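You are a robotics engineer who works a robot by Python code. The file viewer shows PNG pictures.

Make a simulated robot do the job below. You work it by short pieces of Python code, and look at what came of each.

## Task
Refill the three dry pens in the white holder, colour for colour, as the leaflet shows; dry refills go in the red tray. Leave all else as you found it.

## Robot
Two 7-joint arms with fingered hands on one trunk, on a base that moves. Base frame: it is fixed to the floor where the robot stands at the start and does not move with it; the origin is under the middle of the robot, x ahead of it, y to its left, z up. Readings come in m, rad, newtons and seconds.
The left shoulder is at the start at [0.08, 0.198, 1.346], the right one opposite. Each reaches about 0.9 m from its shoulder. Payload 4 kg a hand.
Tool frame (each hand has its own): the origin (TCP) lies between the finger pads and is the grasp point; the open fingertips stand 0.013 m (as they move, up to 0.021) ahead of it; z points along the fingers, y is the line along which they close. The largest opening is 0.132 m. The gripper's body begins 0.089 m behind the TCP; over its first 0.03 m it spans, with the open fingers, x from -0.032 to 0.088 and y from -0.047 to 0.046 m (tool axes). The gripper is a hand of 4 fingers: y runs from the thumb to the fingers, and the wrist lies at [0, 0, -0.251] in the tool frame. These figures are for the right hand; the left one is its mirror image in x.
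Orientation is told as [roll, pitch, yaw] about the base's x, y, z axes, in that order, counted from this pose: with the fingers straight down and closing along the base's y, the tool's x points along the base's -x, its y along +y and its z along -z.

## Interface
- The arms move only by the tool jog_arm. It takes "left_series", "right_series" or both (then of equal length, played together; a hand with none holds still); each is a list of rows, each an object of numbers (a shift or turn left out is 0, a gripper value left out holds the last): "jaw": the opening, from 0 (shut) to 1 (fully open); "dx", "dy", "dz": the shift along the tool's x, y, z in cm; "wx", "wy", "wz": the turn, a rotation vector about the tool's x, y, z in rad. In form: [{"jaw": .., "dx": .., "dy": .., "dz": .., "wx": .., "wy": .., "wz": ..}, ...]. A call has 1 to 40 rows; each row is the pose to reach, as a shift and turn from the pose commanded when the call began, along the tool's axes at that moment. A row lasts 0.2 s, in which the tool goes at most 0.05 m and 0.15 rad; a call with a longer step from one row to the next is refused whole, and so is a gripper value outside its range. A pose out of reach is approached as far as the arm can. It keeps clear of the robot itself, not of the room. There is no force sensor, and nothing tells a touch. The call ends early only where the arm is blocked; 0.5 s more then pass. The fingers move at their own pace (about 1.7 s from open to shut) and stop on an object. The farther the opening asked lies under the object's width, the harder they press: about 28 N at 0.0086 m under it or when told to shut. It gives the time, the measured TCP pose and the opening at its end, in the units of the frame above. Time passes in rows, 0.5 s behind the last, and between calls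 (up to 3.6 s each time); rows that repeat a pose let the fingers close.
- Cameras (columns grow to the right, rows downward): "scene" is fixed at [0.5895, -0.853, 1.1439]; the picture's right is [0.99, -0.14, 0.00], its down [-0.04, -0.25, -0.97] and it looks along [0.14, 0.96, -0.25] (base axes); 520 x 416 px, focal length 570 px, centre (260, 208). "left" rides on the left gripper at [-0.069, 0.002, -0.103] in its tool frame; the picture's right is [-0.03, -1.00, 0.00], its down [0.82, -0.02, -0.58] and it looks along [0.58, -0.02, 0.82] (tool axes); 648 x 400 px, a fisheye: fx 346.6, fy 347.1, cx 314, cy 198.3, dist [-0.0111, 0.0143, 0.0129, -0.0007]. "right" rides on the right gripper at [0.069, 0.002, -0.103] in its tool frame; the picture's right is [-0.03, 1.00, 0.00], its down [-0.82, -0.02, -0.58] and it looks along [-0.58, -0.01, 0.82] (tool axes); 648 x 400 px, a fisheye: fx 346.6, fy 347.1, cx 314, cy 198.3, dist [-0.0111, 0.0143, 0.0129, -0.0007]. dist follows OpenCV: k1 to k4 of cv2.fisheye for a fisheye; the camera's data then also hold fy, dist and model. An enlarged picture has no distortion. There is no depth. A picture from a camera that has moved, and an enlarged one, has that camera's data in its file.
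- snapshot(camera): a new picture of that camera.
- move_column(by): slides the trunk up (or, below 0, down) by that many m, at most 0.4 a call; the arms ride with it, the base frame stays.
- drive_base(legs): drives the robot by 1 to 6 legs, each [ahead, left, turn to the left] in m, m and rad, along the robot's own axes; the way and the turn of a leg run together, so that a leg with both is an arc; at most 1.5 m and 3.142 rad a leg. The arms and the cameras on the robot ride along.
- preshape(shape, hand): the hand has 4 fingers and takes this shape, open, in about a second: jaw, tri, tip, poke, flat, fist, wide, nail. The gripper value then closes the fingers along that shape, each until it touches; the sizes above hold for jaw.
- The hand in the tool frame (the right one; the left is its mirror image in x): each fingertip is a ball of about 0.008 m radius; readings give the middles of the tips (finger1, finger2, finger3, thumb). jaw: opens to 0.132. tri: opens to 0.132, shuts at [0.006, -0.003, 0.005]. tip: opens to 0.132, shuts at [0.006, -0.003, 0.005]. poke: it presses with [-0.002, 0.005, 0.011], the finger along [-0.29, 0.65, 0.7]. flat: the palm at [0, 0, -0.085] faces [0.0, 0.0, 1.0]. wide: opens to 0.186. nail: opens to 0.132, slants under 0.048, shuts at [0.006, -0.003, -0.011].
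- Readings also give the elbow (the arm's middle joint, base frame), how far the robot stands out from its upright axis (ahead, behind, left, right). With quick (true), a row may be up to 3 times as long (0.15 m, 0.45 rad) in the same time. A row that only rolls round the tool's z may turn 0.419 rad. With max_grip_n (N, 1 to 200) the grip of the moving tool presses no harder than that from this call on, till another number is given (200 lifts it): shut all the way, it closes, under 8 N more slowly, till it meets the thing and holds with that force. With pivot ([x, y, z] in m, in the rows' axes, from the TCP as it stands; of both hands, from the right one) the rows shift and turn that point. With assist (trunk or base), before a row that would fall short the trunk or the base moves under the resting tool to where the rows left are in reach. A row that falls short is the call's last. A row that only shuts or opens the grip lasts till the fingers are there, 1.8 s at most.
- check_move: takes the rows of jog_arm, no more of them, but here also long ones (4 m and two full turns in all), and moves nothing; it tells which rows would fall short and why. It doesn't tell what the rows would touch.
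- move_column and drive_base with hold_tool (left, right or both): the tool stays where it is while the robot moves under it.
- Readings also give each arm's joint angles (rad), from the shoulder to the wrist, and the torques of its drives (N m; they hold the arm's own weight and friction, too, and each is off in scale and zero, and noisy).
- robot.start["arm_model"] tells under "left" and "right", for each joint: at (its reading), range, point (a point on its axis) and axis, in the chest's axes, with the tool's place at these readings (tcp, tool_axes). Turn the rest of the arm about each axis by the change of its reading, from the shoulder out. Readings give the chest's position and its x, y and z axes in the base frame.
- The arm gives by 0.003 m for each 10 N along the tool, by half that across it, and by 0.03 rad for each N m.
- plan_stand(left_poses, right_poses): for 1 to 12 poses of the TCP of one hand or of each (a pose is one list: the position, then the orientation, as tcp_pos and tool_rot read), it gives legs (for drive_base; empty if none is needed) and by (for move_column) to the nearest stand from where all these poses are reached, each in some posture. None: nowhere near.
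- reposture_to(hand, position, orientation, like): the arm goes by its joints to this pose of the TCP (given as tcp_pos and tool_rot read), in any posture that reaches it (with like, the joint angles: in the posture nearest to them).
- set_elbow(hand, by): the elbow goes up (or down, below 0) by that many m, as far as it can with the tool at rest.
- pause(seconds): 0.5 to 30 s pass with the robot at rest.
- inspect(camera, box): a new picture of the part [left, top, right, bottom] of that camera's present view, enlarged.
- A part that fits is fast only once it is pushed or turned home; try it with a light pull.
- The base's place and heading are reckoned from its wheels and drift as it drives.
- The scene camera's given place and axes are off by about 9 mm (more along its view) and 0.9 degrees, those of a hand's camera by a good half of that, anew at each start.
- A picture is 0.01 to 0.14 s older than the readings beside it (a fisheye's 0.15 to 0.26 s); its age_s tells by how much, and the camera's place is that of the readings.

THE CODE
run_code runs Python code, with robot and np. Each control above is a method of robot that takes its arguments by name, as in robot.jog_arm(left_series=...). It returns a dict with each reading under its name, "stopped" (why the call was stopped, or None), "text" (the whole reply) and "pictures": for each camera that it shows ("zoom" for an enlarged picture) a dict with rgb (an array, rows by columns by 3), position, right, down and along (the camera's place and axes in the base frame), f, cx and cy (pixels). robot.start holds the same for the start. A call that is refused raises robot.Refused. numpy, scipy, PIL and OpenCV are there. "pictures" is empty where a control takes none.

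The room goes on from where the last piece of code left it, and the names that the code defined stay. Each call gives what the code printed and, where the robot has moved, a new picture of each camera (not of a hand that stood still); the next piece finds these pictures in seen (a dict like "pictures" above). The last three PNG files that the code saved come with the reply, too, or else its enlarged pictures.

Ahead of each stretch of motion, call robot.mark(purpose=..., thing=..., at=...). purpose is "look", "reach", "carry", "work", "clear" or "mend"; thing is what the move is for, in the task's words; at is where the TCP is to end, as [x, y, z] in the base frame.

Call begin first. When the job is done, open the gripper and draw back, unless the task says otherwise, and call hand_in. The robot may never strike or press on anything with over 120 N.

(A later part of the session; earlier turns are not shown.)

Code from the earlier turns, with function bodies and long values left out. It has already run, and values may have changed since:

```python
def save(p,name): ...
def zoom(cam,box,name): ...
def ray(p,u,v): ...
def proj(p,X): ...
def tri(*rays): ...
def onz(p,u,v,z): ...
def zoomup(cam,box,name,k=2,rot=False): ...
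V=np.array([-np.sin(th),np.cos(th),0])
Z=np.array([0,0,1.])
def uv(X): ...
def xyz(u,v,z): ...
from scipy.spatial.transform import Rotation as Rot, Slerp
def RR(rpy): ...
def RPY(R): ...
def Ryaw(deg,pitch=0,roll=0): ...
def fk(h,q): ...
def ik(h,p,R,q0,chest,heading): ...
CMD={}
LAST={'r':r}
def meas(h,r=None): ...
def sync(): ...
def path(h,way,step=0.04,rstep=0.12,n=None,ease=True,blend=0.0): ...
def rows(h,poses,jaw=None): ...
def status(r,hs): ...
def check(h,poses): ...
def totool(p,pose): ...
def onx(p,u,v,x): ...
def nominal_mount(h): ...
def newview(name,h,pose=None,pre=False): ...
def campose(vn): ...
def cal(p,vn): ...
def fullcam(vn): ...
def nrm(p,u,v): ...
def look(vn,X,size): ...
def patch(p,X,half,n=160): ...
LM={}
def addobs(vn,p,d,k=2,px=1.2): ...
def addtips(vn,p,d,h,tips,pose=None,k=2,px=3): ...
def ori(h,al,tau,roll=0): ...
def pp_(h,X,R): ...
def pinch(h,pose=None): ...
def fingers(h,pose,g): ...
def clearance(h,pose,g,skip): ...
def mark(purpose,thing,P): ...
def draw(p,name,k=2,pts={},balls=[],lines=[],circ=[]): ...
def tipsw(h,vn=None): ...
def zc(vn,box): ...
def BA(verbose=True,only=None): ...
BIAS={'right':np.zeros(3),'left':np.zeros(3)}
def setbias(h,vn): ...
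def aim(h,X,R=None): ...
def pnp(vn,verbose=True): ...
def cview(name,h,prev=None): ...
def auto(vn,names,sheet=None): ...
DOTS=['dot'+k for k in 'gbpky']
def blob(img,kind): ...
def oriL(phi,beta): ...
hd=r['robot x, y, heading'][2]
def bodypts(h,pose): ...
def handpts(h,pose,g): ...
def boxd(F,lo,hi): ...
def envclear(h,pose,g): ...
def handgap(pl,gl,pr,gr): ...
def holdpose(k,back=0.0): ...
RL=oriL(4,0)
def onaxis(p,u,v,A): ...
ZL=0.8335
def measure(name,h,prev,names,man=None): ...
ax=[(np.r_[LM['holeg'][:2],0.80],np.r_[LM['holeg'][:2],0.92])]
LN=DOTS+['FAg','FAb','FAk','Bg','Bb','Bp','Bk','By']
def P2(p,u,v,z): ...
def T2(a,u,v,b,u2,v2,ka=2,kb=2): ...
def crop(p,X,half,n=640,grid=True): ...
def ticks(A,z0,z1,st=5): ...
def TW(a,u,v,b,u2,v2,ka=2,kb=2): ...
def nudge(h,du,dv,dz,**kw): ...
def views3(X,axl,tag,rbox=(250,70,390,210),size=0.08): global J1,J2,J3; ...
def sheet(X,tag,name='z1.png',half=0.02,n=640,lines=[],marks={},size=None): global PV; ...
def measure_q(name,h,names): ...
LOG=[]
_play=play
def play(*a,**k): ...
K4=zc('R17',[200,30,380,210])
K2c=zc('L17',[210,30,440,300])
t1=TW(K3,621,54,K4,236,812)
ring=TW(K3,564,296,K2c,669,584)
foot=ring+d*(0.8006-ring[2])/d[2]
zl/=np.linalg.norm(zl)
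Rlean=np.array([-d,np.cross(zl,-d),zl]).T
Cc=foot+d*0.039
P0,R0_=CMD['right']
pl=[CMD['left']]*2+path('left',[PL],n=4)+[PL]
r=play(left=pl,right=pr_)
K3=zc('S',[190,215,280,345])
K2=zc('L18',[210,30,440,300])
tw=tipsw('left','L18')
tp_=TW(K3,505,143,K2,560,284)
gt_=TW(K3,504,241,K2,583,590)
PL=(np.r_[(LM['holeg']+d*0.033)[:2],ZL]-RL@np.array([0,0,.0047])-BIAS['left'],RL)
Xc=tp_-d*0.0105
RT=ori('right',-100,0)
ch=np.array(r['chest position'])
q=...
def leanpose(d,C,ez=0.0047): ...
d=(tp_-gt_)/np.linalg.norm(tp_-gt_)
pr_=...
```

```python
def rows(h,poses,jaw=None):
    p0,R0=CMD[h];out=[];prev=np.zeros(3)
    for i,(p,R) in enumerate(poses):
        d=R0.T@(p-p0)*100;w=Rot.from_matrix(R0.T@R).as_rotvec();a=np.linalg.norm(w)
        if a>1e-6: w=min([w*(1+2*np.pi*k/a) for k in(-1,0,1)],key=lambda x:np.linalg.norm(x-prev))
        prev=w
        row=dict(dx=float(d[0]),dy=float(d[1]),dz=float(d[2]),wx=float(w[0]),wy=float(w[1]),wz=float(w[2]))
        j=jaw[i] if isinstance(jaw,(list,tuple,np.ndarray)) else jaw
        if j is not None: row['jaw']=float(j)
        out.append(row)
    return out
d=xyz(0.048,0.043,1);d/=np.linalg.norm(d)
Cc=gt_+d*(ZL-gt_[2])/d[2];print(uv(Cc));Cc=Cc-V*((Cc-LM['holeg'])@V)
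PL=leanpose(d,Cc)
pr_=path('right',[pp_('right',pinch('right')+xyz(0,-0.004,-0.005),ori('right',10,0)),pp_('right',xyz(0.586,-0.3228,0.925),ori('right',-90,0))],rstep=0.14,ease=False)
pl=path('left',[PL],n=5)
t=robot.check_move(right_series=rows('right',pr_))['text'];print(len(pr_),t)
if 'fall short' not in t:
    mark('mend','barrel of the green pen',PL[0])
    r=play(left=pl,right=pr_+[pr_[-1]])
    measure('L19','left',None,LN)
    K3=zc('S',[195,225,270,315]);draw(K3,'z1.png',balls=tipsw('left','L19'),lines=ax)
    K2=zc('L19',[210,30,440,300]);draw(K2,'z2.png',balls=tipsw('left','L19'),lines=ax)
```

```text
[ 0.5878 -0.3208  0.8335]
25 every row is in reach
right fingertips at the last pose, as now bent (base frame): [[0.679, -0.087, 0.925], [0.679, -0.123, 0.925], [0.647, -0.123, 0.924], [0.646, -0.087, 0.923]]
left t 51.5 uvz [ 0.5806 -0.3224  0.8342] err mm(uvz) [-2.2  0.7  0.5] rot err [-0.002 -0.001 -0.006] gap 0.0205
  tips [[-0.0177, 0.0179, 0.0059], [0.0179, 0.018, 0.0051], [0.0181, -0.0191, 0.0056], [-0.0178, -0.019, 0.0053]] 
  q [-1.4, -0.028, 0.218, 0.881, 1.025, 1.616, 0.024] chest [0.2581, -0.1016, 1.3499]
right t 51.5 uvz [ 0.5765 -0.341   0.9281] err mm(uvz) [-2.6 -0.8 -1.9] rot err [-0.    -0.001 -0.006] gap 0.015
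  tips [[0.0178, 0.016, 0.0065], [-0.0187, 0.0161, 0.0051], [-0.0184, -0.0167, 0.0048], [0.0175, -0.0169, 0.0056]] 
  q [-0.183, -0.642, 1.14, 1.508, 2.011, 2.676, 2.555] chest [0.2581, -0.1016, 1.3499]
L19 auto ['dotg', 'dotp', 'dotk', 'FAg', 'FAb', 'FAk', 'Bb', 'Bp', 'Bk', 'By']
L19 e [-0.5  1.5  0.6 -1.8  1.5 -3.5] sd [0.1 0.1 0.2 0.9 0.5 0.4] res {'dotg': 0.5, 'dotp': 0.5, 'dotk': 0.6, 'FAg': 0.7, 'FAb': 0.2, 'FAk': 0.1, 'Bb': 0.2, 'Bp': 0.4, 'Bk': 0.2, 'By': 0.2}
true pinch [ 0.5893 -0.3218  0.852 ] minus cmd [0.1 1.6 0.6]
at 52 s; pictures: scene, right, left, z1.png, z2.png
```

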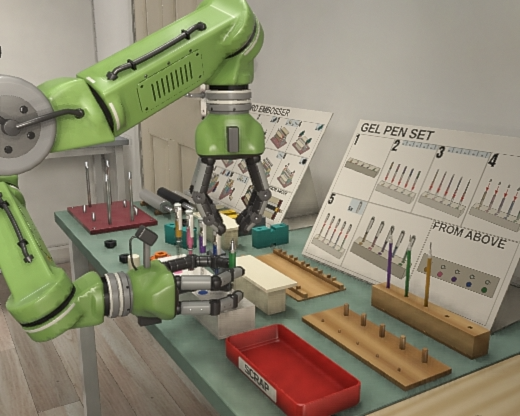

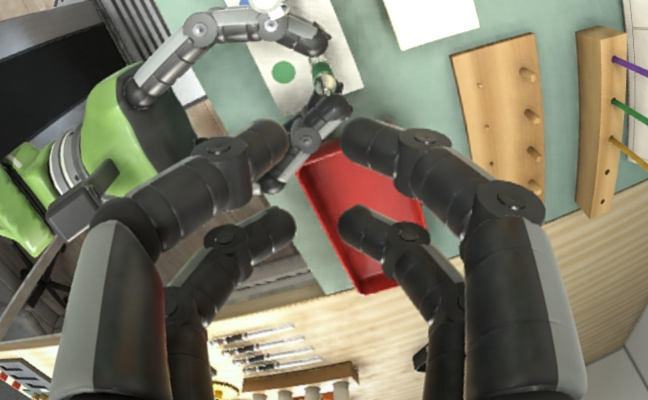

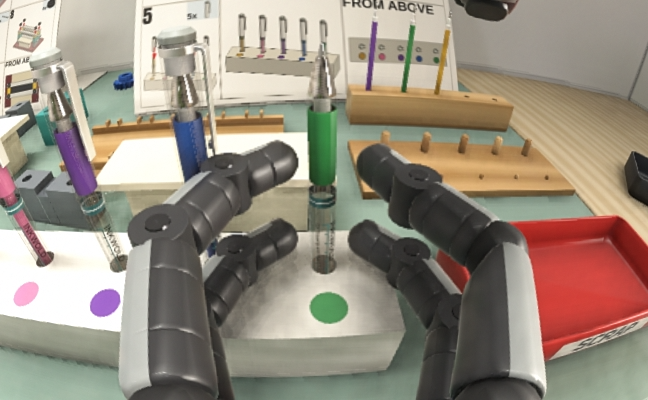

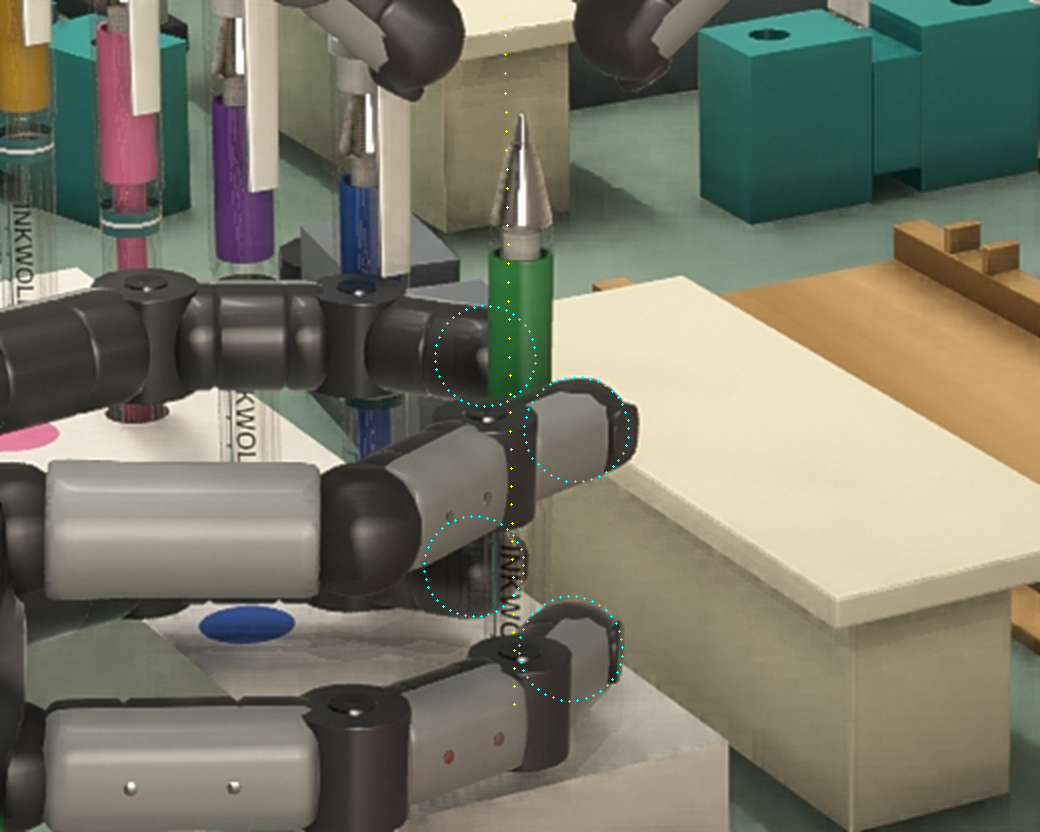

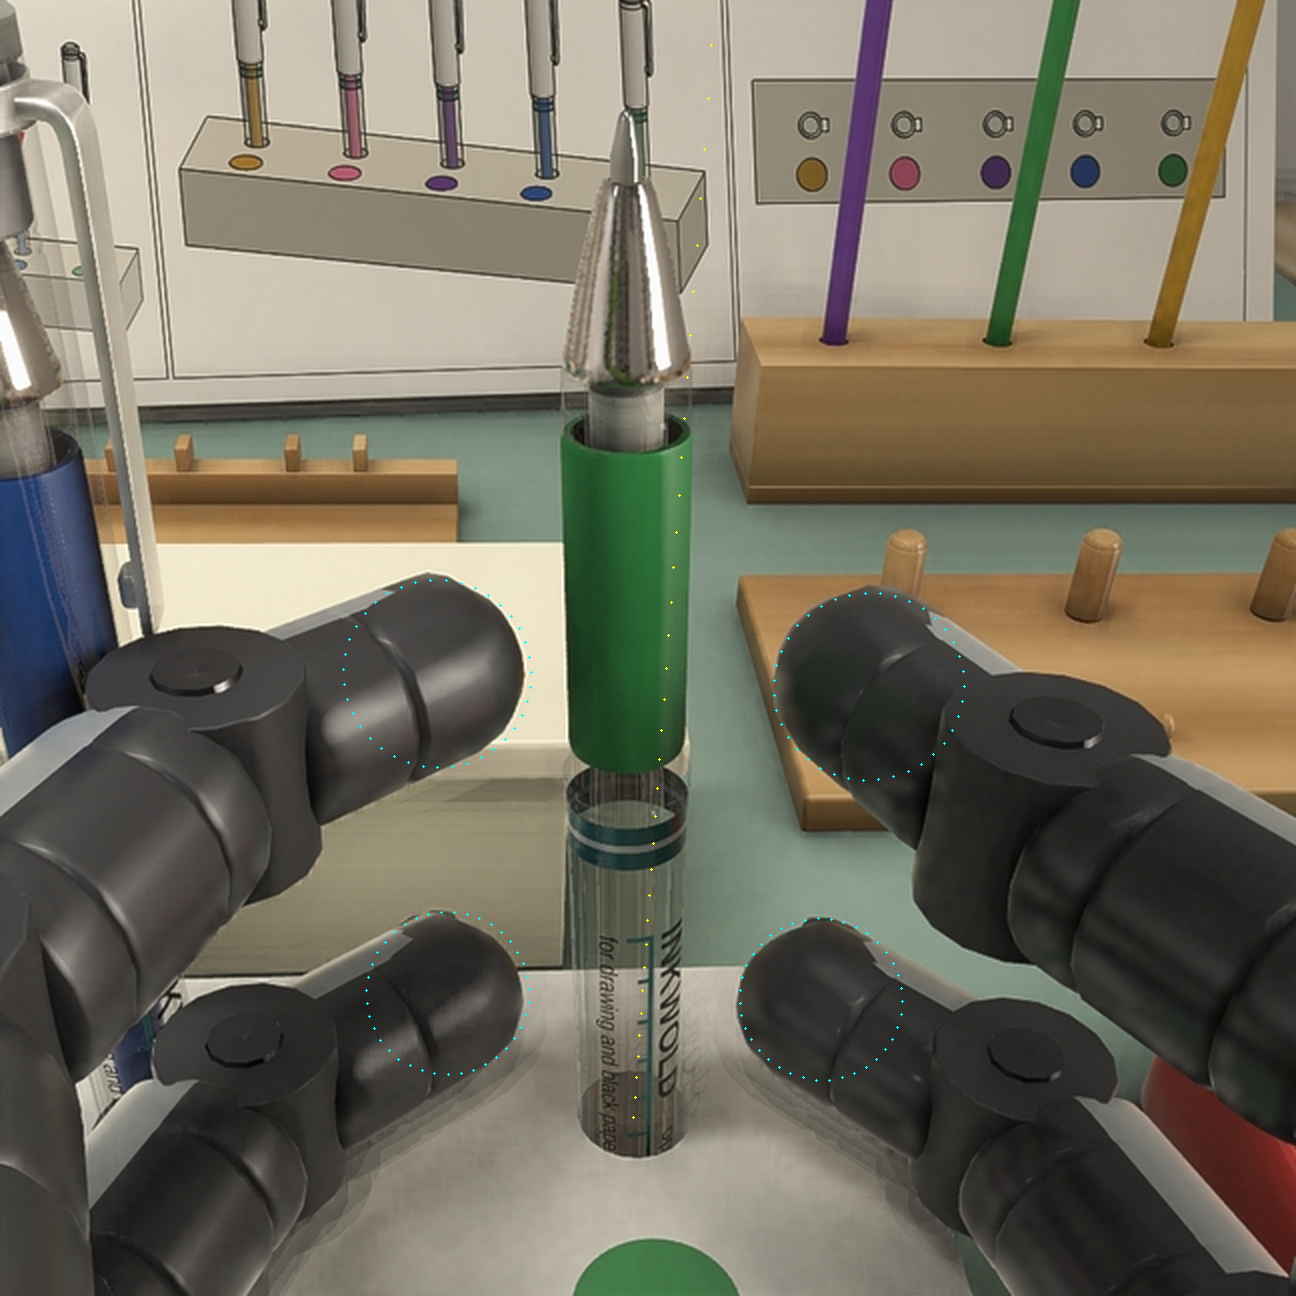

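```python
from PIL import Image
S=robot.snapshot(camera='scene'); L=robot.snapshot(camera='left'); Rr=robot.snapshot(camera='right')
Image.fromarray(S['pictures']['scene']['rgb']).resize((1040,832),Image.LANCZOS).save('z1.png')
Image.fromarray(L['pictures']['left']['rgb']).resize((1296,800),Image.LANCZOS).save('z2.png')
Image.fromarray(Rr['pictures']['right']['rgb']).resize((1296,800),Image.LANCZOS).save('z3.png')
print(S['text'][:3000])
import dis
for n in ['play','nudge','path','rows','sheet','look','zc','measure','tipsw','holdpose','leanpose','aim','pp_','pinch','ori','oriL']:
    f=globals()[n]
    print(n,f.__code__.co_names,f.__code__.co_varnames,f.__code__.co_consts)
```

```text
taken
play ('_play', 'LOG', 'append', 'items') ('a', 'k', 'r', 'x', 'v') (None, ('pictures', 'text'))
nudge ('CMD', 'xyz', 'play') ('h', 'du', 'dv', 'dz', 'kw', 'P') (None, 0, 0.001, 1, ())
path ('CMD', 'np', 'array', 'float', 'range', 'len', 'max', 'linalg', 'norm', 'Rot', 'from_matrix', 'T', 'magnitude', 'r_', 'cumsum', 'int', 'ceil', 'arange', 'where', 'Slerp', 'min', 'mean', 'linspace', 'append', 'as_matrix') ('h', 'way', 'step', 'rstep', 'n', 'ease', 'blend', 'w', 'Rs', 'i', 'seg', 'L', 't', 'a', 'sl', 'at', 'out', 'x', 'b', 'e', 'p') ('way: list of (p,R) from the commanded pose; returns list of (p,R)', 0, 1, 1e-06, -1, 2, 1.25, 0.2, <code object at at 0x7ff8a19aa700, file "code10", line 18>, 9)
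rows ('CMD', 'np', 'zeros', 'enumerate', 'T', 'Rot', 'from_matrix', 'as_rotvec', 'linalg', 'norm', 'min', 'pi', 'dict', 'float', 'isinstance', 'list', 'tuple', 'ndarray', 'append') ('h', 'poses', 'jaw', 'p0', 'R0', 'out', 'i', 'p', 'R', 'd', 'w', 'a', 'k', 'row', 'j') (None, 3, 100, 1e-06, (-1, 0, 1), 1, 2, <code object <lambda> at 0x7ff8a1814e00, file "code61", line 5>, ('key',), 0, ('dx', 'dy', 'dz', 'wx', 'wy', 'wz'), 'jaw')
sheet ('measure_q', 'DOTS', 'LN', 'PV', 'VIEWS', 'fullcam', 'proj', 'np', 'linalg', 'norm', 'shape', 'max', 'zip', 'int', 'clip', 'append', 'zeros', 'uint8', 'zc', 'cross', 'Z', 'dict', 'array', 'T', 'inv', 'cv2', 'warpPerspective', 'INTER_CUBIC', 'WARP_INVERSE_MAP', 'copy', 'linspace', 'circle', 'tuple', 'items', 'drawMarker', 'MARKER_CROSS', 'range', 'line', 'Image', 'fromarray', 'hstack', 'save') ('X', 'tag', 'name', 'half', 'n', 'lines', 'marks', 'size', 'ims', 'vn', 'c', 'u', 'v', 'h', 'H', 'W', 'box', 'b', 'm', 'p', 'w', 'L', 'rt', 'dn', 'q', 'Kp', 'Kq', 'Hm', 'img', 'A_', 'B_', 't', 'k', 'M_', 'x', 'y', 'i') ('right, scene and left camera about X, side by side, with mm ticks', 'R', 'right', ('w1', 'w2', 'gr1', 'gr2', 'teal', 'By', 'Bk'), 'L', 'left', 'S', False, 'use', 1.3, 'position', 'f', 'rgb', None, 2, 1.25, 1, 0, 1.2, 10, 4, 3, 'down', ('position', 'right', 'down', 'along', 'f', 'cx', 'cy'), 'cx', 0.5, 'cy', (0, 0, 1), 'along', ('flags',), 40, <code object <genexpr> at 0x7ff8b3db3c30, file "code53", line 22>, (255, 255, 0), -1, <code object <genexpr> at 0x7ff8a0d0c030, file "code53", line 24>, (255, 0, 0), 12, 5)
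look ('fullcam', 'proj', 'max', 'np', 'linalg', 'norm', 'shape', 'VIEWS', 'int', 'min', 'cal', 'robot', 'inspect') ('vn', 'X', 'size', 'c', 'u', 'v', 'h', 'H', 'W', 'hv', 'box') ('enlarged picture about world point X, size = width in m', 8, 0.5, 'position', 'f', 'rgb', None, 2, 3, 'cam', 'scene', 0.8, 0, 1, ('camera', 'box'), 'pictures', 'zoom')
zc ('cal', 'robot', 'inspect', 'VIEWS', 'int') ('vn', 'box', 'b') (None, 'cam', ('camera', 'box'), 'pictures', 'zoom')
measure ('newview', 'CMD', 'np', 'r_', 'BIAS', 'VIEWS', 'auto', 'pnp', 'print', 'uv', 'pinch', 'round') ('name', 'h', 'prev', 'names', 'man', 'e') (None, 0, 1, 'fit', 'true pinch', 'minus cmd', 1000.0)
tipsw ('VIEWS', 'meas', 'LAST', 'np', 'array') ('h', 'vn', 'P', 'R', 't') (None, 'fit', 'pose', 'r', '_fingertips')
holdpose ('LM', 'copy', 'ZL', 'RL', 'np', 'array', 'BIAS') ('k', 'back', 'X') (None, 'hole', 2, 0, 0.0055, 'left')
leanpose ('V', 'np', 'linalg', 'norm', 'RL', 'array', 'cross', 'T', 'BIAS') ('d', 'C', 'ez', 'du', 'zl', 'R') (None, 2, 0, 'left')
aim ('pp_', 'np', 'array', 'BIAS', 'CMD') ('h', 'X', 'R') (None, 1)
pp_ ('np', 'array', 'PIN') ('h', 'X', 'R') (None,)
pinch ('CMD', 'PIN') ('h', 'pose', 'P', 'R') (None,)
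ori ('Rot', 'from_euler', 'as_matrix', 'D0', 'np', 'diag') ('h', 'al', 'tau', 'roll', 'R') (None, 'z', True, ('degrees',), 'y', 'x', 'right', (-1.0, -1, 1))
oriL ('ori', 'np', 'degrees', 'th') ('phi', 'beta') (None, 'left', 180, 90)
at 52 s; pictures: z1.png, z2.png, z3.png
```

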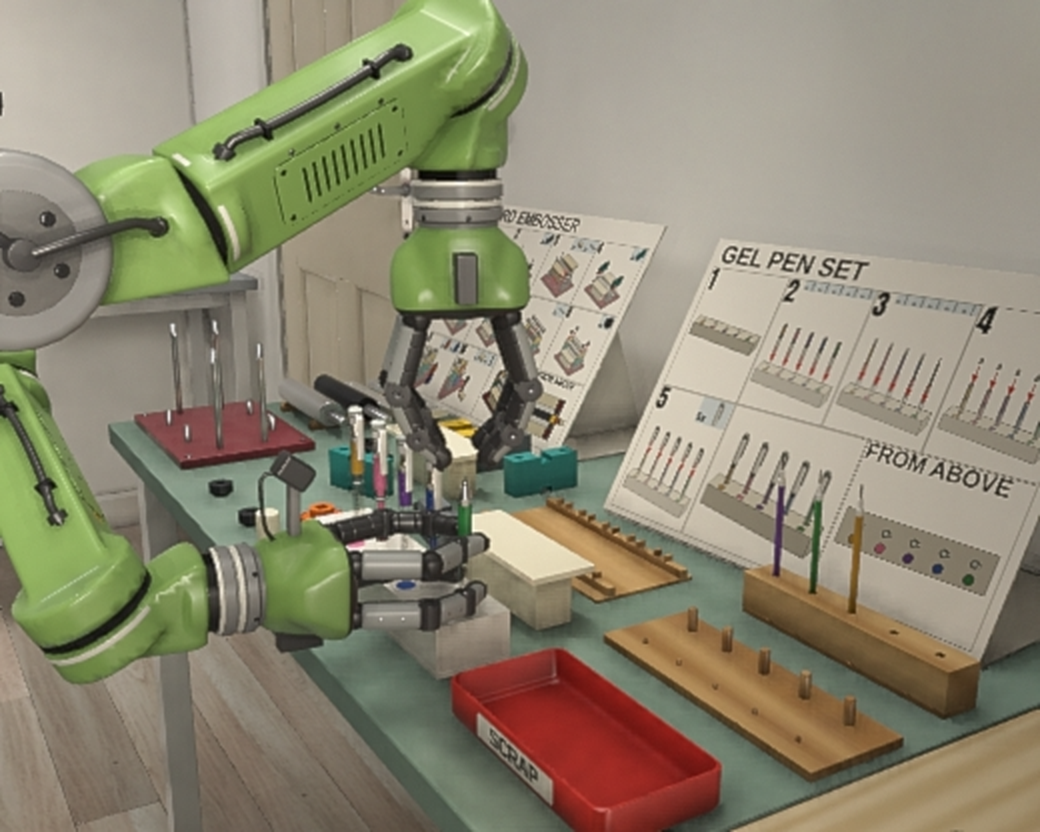

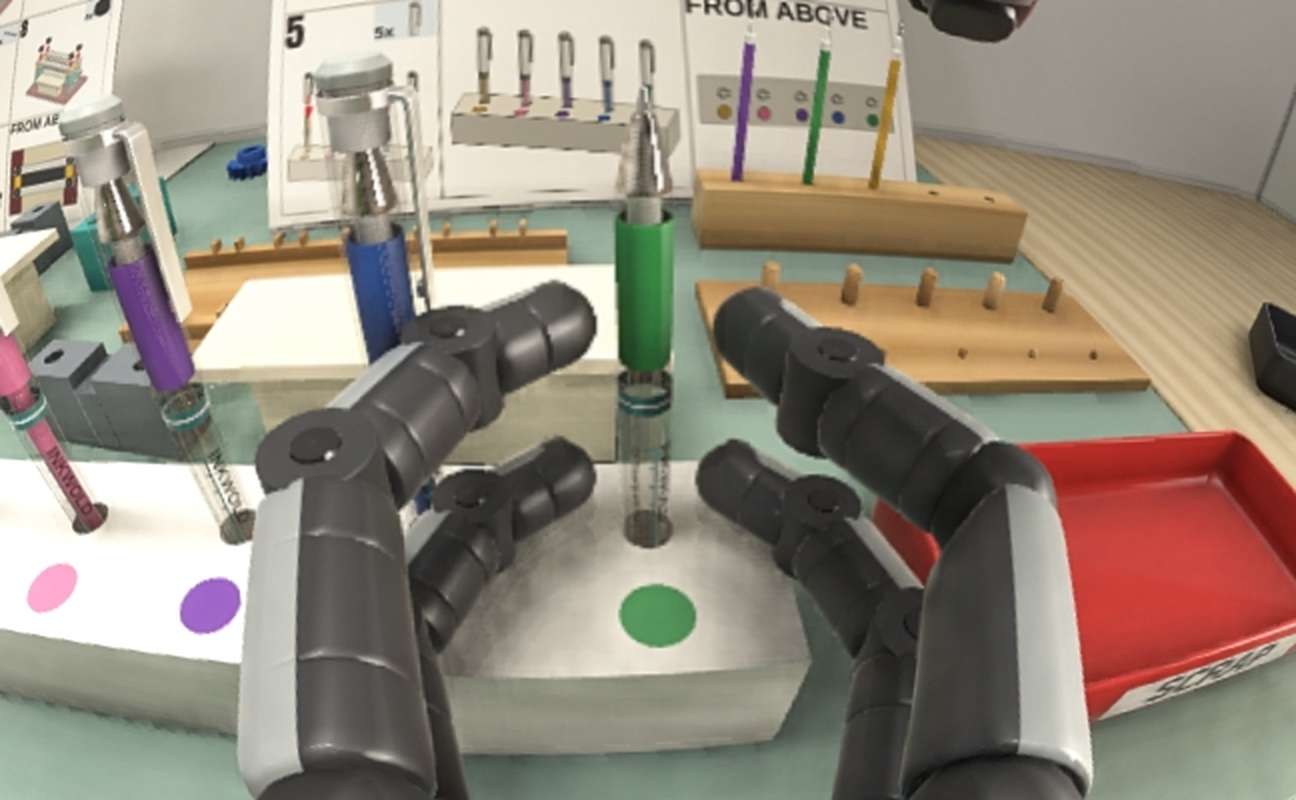

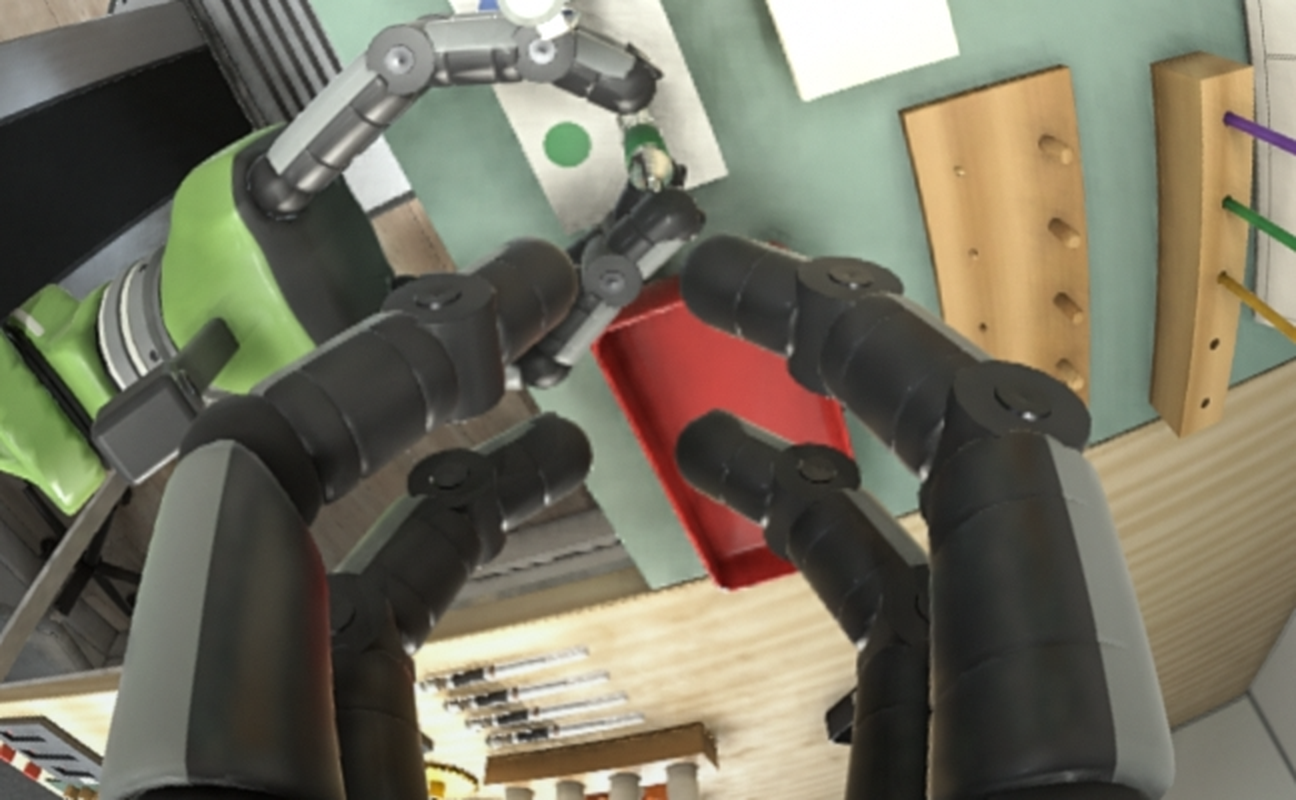

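```python
from scipy.spatial.transform import Rotation as Rot
hp=holdpose('g')
print('cmd pinch',uv(pinch('left')),'target',uv(pinch('left',hp)))
print('rot',Rot.from_matrix(CMD['left'][1].T@hp[1]).as_rotvec())
print(uv(LM['holeg']),uv(LM['holep']),uv(LM['holey']))
print(rows('left',[hp]))
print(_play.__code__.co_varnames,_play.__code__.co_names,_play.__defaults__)
print(LAST.keys() if isinstance(LAST,dict) else LAST)
print(LOG[-1].keys() if isinstance(LOG[-1],dict) else LOG[-1])
```

```text
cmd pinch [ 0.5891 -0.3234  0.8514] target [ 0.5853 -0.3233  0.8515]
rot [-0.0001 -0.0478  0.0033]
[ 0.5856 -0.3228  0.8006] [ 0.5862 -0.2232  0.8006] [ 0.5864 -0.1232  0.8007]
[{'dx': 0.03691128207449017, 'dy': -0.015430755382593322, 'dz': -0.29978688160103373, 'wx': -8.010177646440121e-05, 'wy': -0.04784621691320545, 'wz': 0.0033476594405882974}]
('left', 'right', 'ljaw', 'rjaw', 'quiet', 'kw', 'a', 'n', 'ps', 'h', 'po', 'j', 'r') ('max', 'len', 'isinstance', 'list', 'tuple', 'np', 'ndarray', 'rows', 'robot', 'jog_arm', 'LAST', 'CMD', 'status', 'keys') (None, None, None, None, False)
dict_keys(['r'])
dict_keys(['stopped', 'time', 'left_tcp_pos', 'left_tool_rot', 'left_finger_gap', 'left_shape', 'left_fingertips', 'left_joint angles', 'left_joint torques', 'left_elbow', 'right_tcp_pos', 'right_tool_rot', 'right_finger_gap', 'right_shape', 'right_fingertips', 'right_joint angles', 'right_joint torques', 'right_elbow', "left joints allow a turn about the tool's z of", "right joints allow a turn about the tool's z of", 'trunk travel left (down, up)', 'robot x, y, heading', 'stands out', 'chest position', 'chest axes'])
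at 52 s; pictures: none, as the robot has not moved
```

```python
mark('reach','green pen barrel',hp[0])
c0=CMD['left']
poses=[c0]+path('left',[hp],n=3)+[hp]
r=play(left=poses,ljaw=[0]*len(poses),max_grip_n=10)
X=LM['holeg'].copy(); X[2]=0.880
sheet(X,'t1','z1.png',half=0.022)
```

```text
left t 53.2 uvz [ 0.58   -0.3222  0.8339] err mm(uvz) [0.2 0.7 0.4] rot err [ 0.002 -0.005  0.001] gap 0.0053
  tips [[-0.0177, 0.0103, 0.0057], [0.0183, 0.0113, 0.0036], [0.0182, -0.0109, 0.0047], [-0.0178, -0.01, 0.0051]] 
  q [-1.408, 0.031, 0.175, 0.81, 0.948, 1.674, 0.059] chest [0.2581, -0.1016, 1.3499]
at 53 s; pictures: scene, left, z1.png
```

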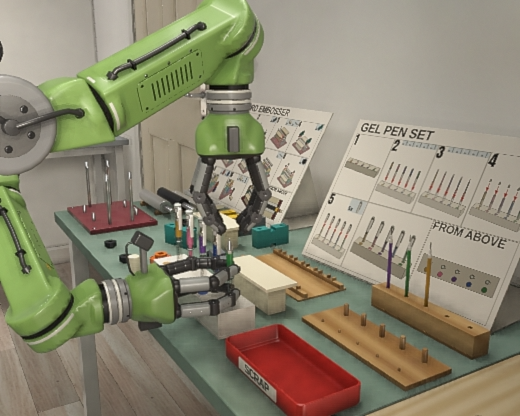

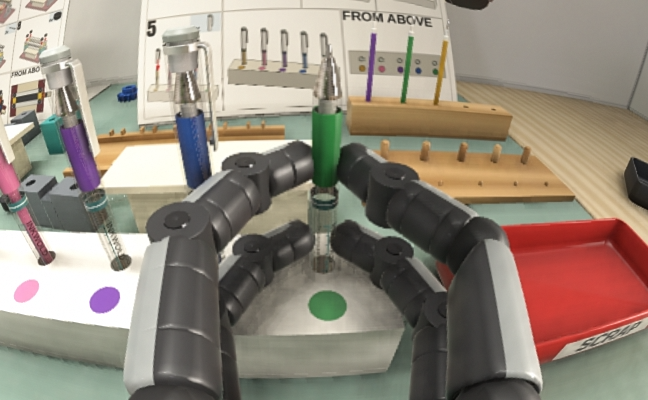

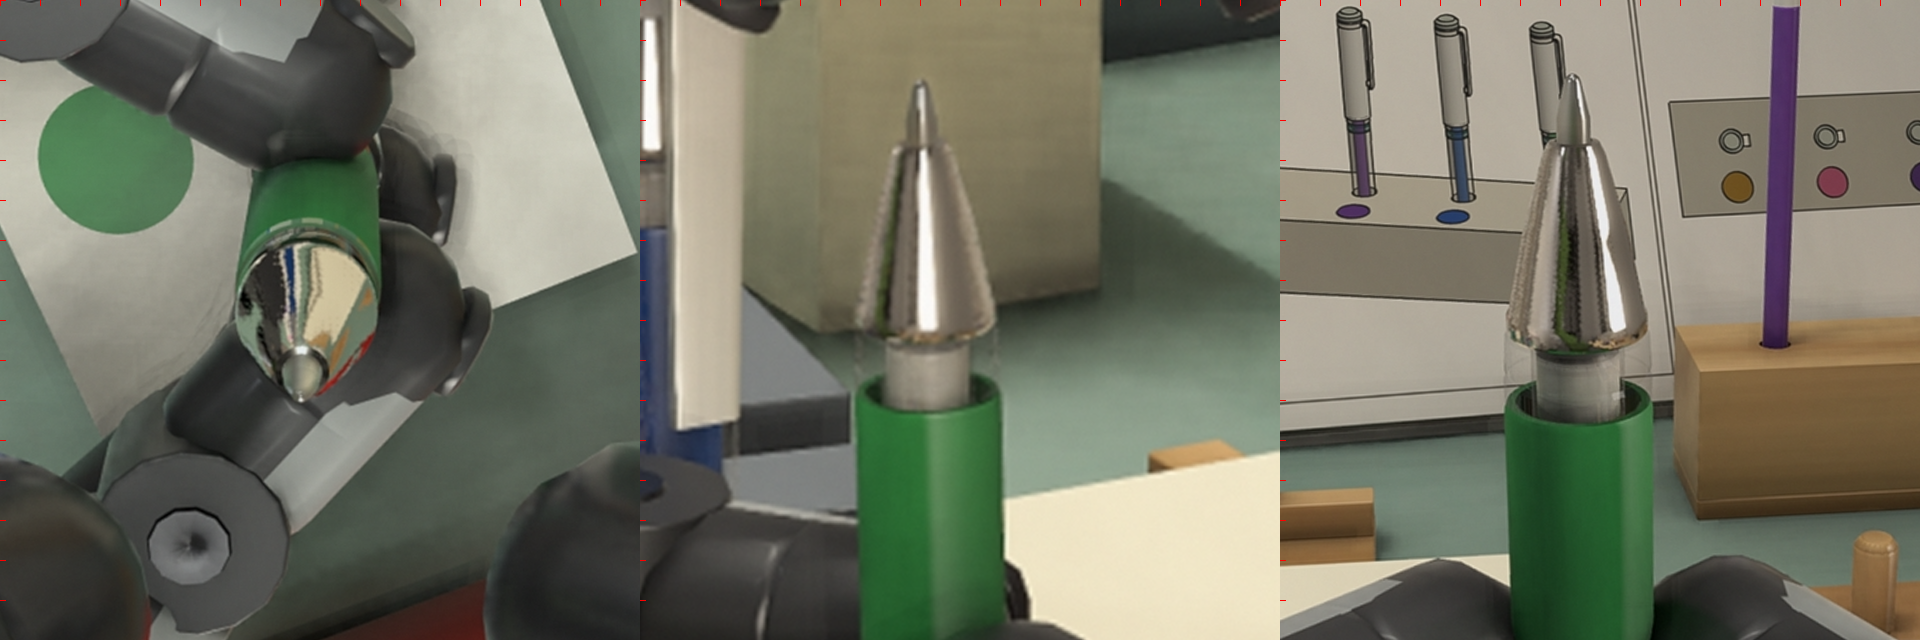

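```python
for l in LOG[-14:]:
    t=np.array(l['left_fingertips']) if not isinstance(l['left_fingertips'],dict) else np.array(list(l['left_fingertips'].values()))
    print(round(l['time'],1),l['left_finger_gap'],l['right_finger_gap'],np.round(t,4).tolist())
measure('L','left',None,LN)
measure('R','right',None,DOTS+['w1','w2','gr1','gr2','teal','By','Bk'])
print(tipsw('left','L'))
X=LM['holeg'].copy(); X[2]=0.852
sheet(X,'t2','z1.png',half=0.03,marks={'hole':X})
```

```text
43.2 0.0054 0.0165 [[-0.0187, 0.0031, 0.0013], [0.0181, 0.0074, 0.0038], [0.0179, -0.0079, 0.0035], [-0.0181, -0.0065, 0.0035]]
44.4 0.0205 0.0159 [[-0.0177, 0.0179, 0.0059], [0.0176, 0.0187, 0.0052], [0.0181, -0.0191, 0.0056], [-0.0178, -0.019, 0.0053]]
46.0 0.0205 0.0151 [[-0.0177, 0.0179, 0.0059], [0.0179, 0.018, 0.0051], [0.0181, -0.0191, 0.0056], [-0.0178, -0.019, 0.0053]]
51.5 0.0205 0.015 [[-0.0177, 0.0179, 0.0059], [0.0179, 0.018, 0.0051], [0.0181, -0.0191, 0.0056], [-0.0178, -0.019, 0.0053]]
53.2 0.0053 0.015 [[-0.0177, 0.0103, 0.0057], [0.0183, 0.0113, 0.0036], [0.0182, -0.0109, 0.0047], [-0.0178, -0.01, 0.0051]]
L auto ['dotg', 'dotp', 'dotk', 'FAg', 'FAb', 'FAk', 'Bb', 'Bp', 'Bk', 'By']
L e [ 0.2  1.3  1.2  1.3 -0.7  2.4] sd [0.1 0.1 0.2 0.9 0.5 0.4] res {'dotg': 0.6, 'dotp': 0.4, 'dotk': 0.7, 'FAg': 0.7, 'FAb': 0.3, 'FAk': 0.1, 'Bb': 0.2, 'Bp': 0.4, 'Bk': 0.2, 'By': 0.2}
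true pinch [ 0.5859 -0.3223  0.8527] minus cmd [0.7 1.1 1.2]
R auto []
R e [0. 0. 0. 0. 0. 0.] sd [1. 1. 1. 5. 5. 8.] res {}
true pinch [ 0.586  -0.3228  0.925 ] minus cmd [0. 0. 0.]
[array([ 0.6605, -0.074 ,  0.8525]), array([ 0.6582, -0.0736,  0.8164]), array([ 0.666 , -0.0944,  0.8165]), array([ 0.6661, -0.0935,  0.8525])]
at 53 s; pictures: z1.png
```

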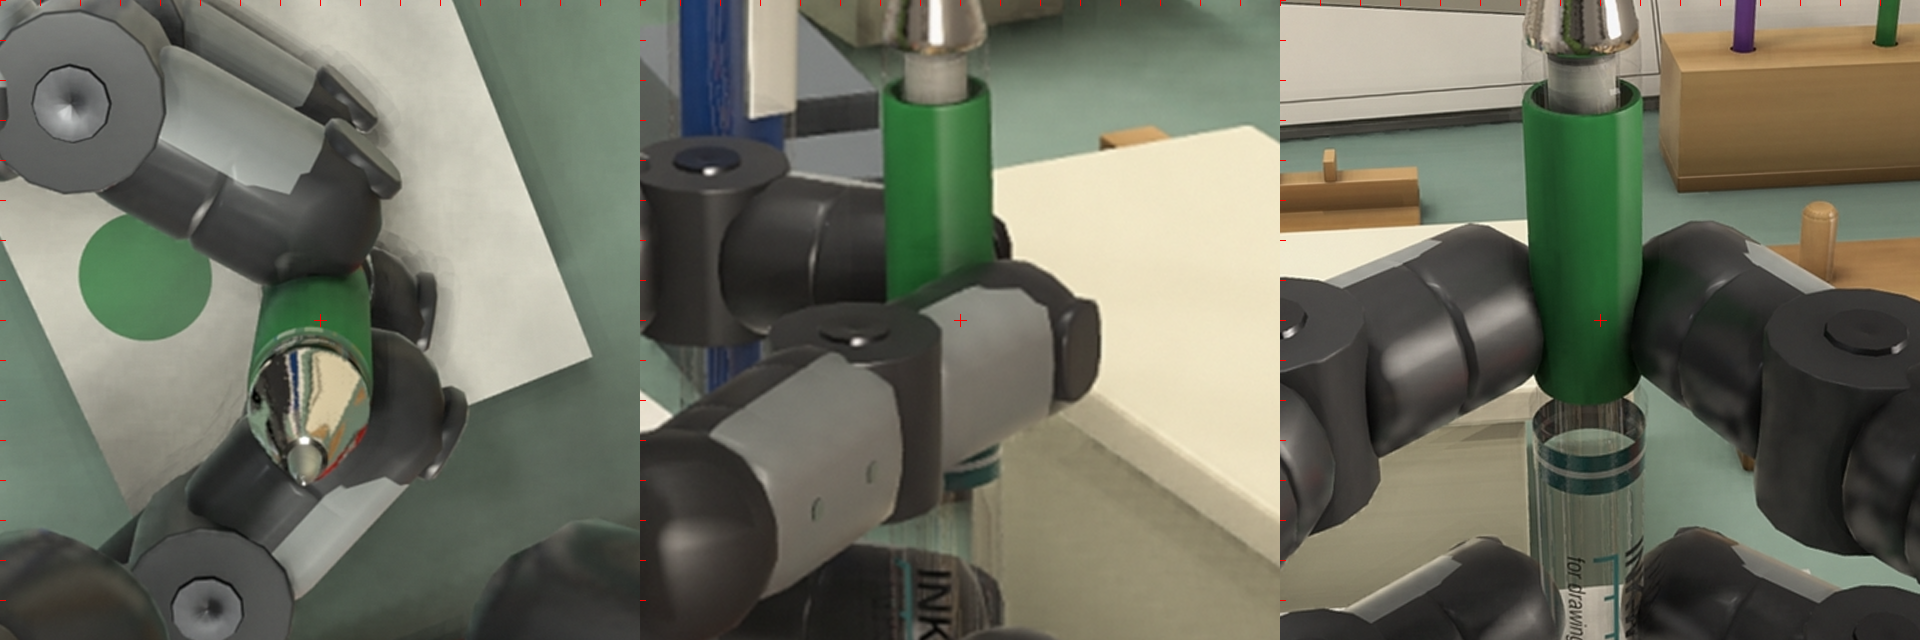

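```python
p=zoomup('scene',[470,135,520,215],'z1.png')
p=zoomup('scene',[380,130,480,215],'z2.png')
p=zoomup('scene',[195,100,340,225],'z3.png')
```

```text
at 53 s; pictures: z1.png, z2.png, z3.png
```

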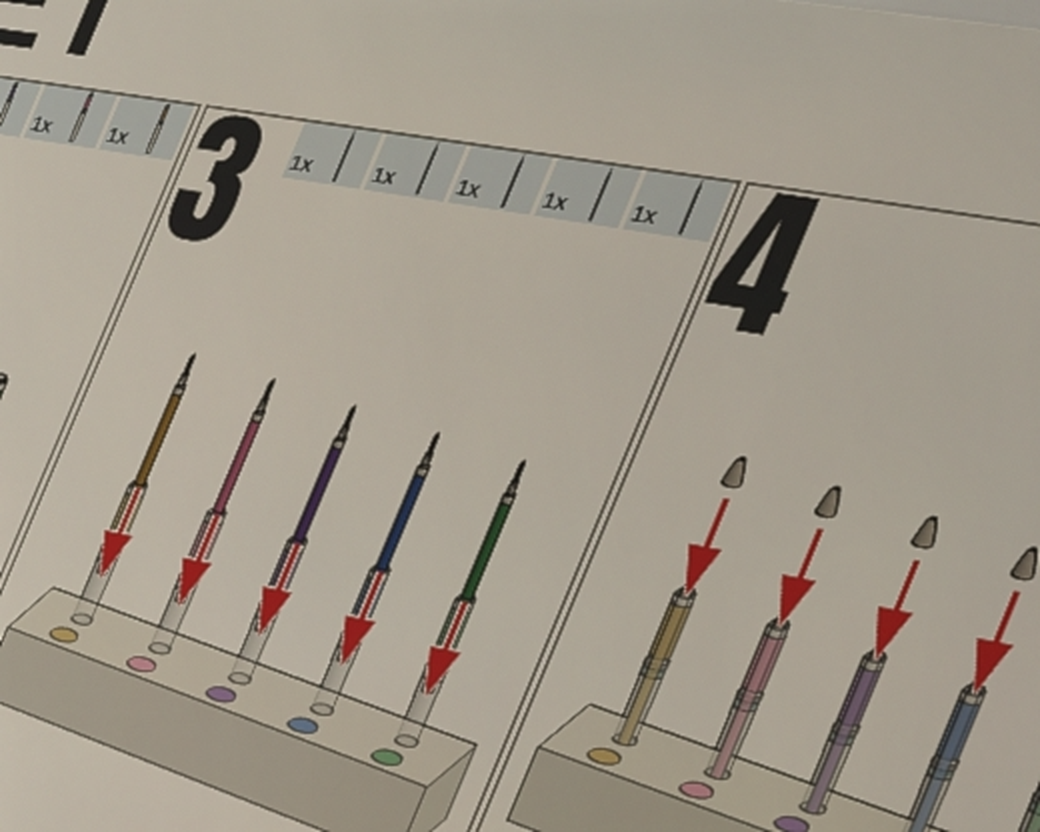

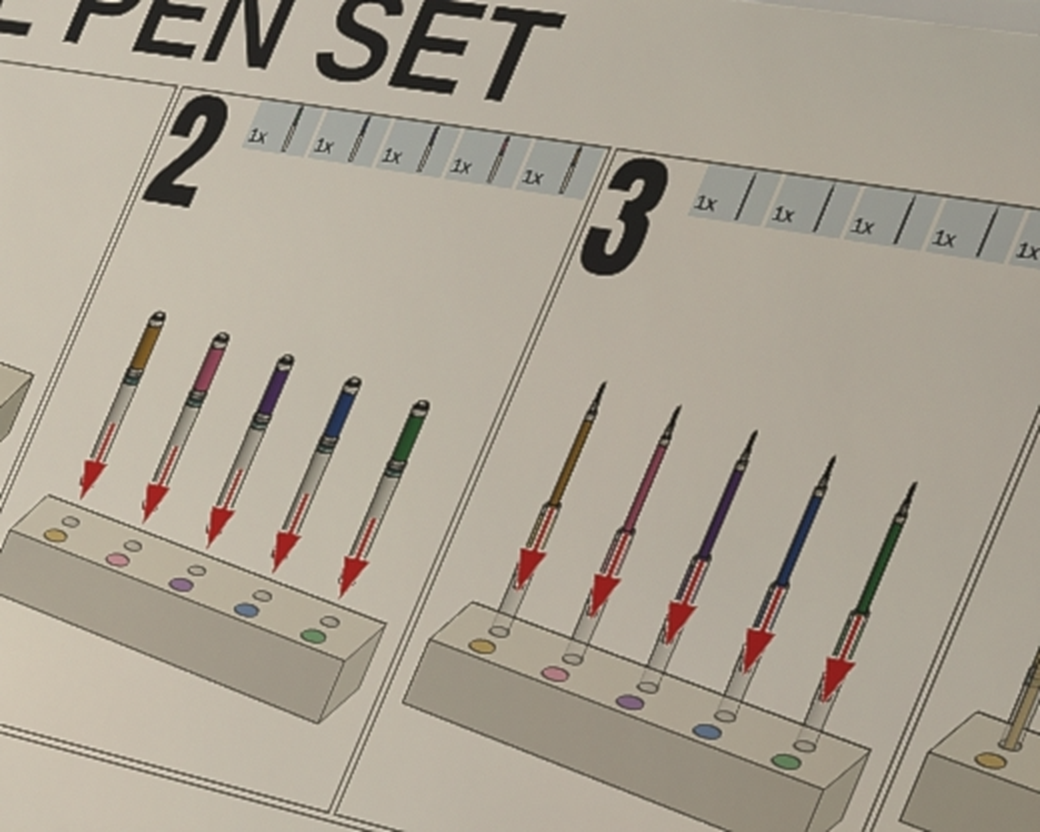

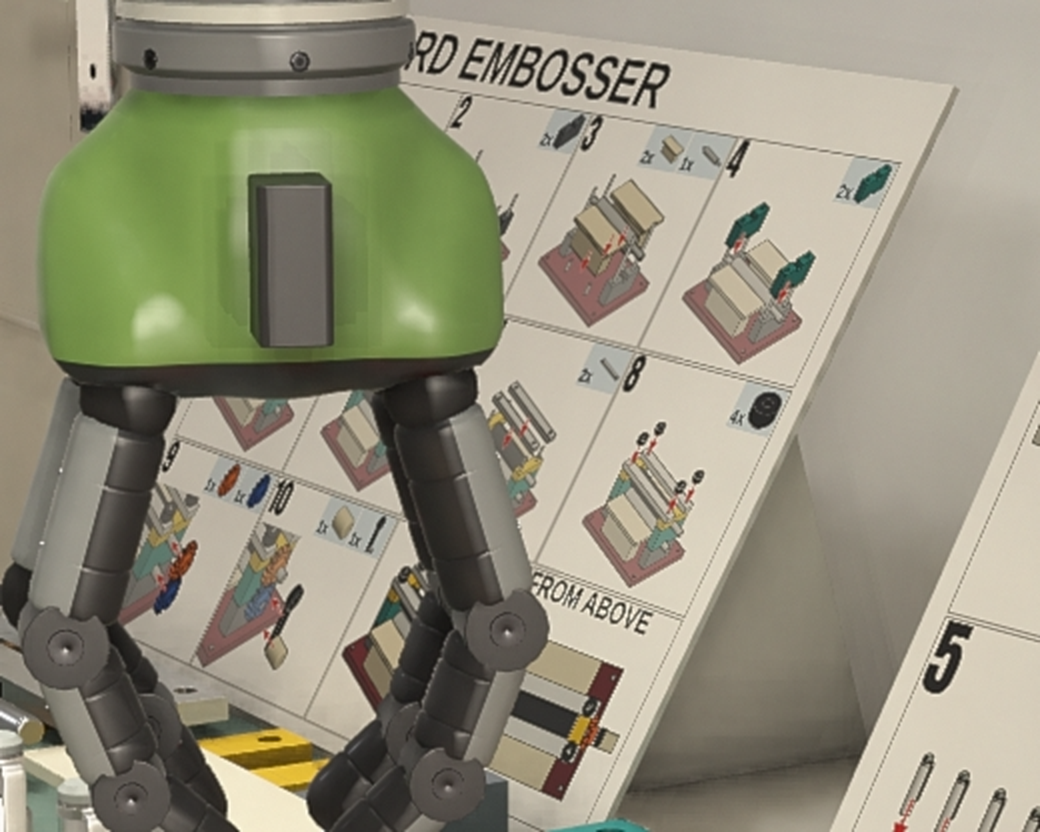

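```python
import dis
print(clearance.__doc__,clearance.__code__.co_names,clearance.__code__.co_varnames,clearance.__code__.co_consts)
Xc=xyz(0.5837,-0.3213,0.887)
for al in range(-130,91,10):
    po=pp_('right',Xc,ori('right',al,0))
    print(al,[clearance('right',po,g,'g') for g in (0.004,0.013)])
```

```text
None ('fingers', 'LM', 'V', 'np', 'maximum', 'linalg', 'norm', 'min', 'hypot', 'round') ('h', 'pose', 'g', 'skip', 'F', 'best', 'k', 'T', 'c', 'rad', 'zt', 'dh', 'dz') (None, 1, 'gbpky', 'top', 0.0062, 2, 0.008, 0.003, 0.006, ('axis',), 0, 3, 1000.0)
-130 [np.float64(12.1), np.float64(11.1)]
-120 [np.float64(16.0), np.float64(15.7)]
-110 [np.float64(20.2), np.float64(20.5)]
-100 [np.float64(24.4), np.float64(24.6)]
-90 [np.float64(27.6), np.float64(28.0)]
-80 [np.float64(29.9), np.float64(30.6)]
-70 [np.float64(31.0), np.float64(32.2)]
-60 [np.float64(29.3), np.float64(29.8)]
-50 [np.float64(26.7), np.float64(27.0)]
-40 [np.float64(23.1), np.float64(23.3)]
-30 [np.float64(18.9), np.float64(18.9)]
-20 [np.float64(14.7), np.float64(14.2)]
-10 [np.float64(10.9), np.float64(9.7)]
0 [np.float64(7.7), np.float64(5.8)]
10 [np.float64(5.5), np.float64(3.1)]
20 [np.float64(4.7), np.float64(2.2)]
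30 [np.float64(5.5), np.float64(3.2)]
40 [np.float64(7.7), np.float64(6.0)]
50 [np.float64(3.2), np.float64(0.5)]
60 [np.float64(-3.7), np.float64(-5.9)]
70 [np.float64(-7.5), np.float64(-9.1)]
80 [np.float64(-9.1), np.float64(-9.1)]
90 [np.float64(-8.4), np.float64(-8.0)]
at 53 s; pictures: none, as the robot has not moved
```

```python
Xc=xyz(0.5837,-0.3213,0.8868)
R1=ori('right',-105,0)
tgt=pp_('right',Xc,R1)
up=pp_('right',Xc+[0,0,0.016],R1)
poses=path('right',[up,tgt],n=5,blend=0.0)+[tgt]
print(check('right',poses))
mark('reach','cone of the green pen',tgt[0])
r=play(right=poses,rjaw=0.115)
sheet(Xc,'t3','z1.png',half=0.02,marks={'c':Xc})
```

```text
every row is in reach
right fingertips at the last pose, as now bent (base frame): [[0.676, -0.09, 0.886], [0.666, -0.125, 0.886], [0.635, -0.117, 0.886], [0.644, -0.082, 0.885]]
None
right t 54.6 uvz [ 0.5713 -0.3363  0.8919] err mm(uvz) [-1.3 -0.   0.1] rot err [-0.004 -0.002 -0.001] gap 0.0143
  tips [[0.0178, 0.016, 0.0065], [-0.0187, 0.0161, 0.0051], [-0.0184, -0.0167, 0.0048], [0.0177, -0.0164, 0.0061]] 
  q [-0.202, -0.534, 0.871, 1.632, 2.084, 2.585, 2.904] chest [0.2584, -0.1016, 1.35]
at 55 s; pictures: scene, right, left, z1.png
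```

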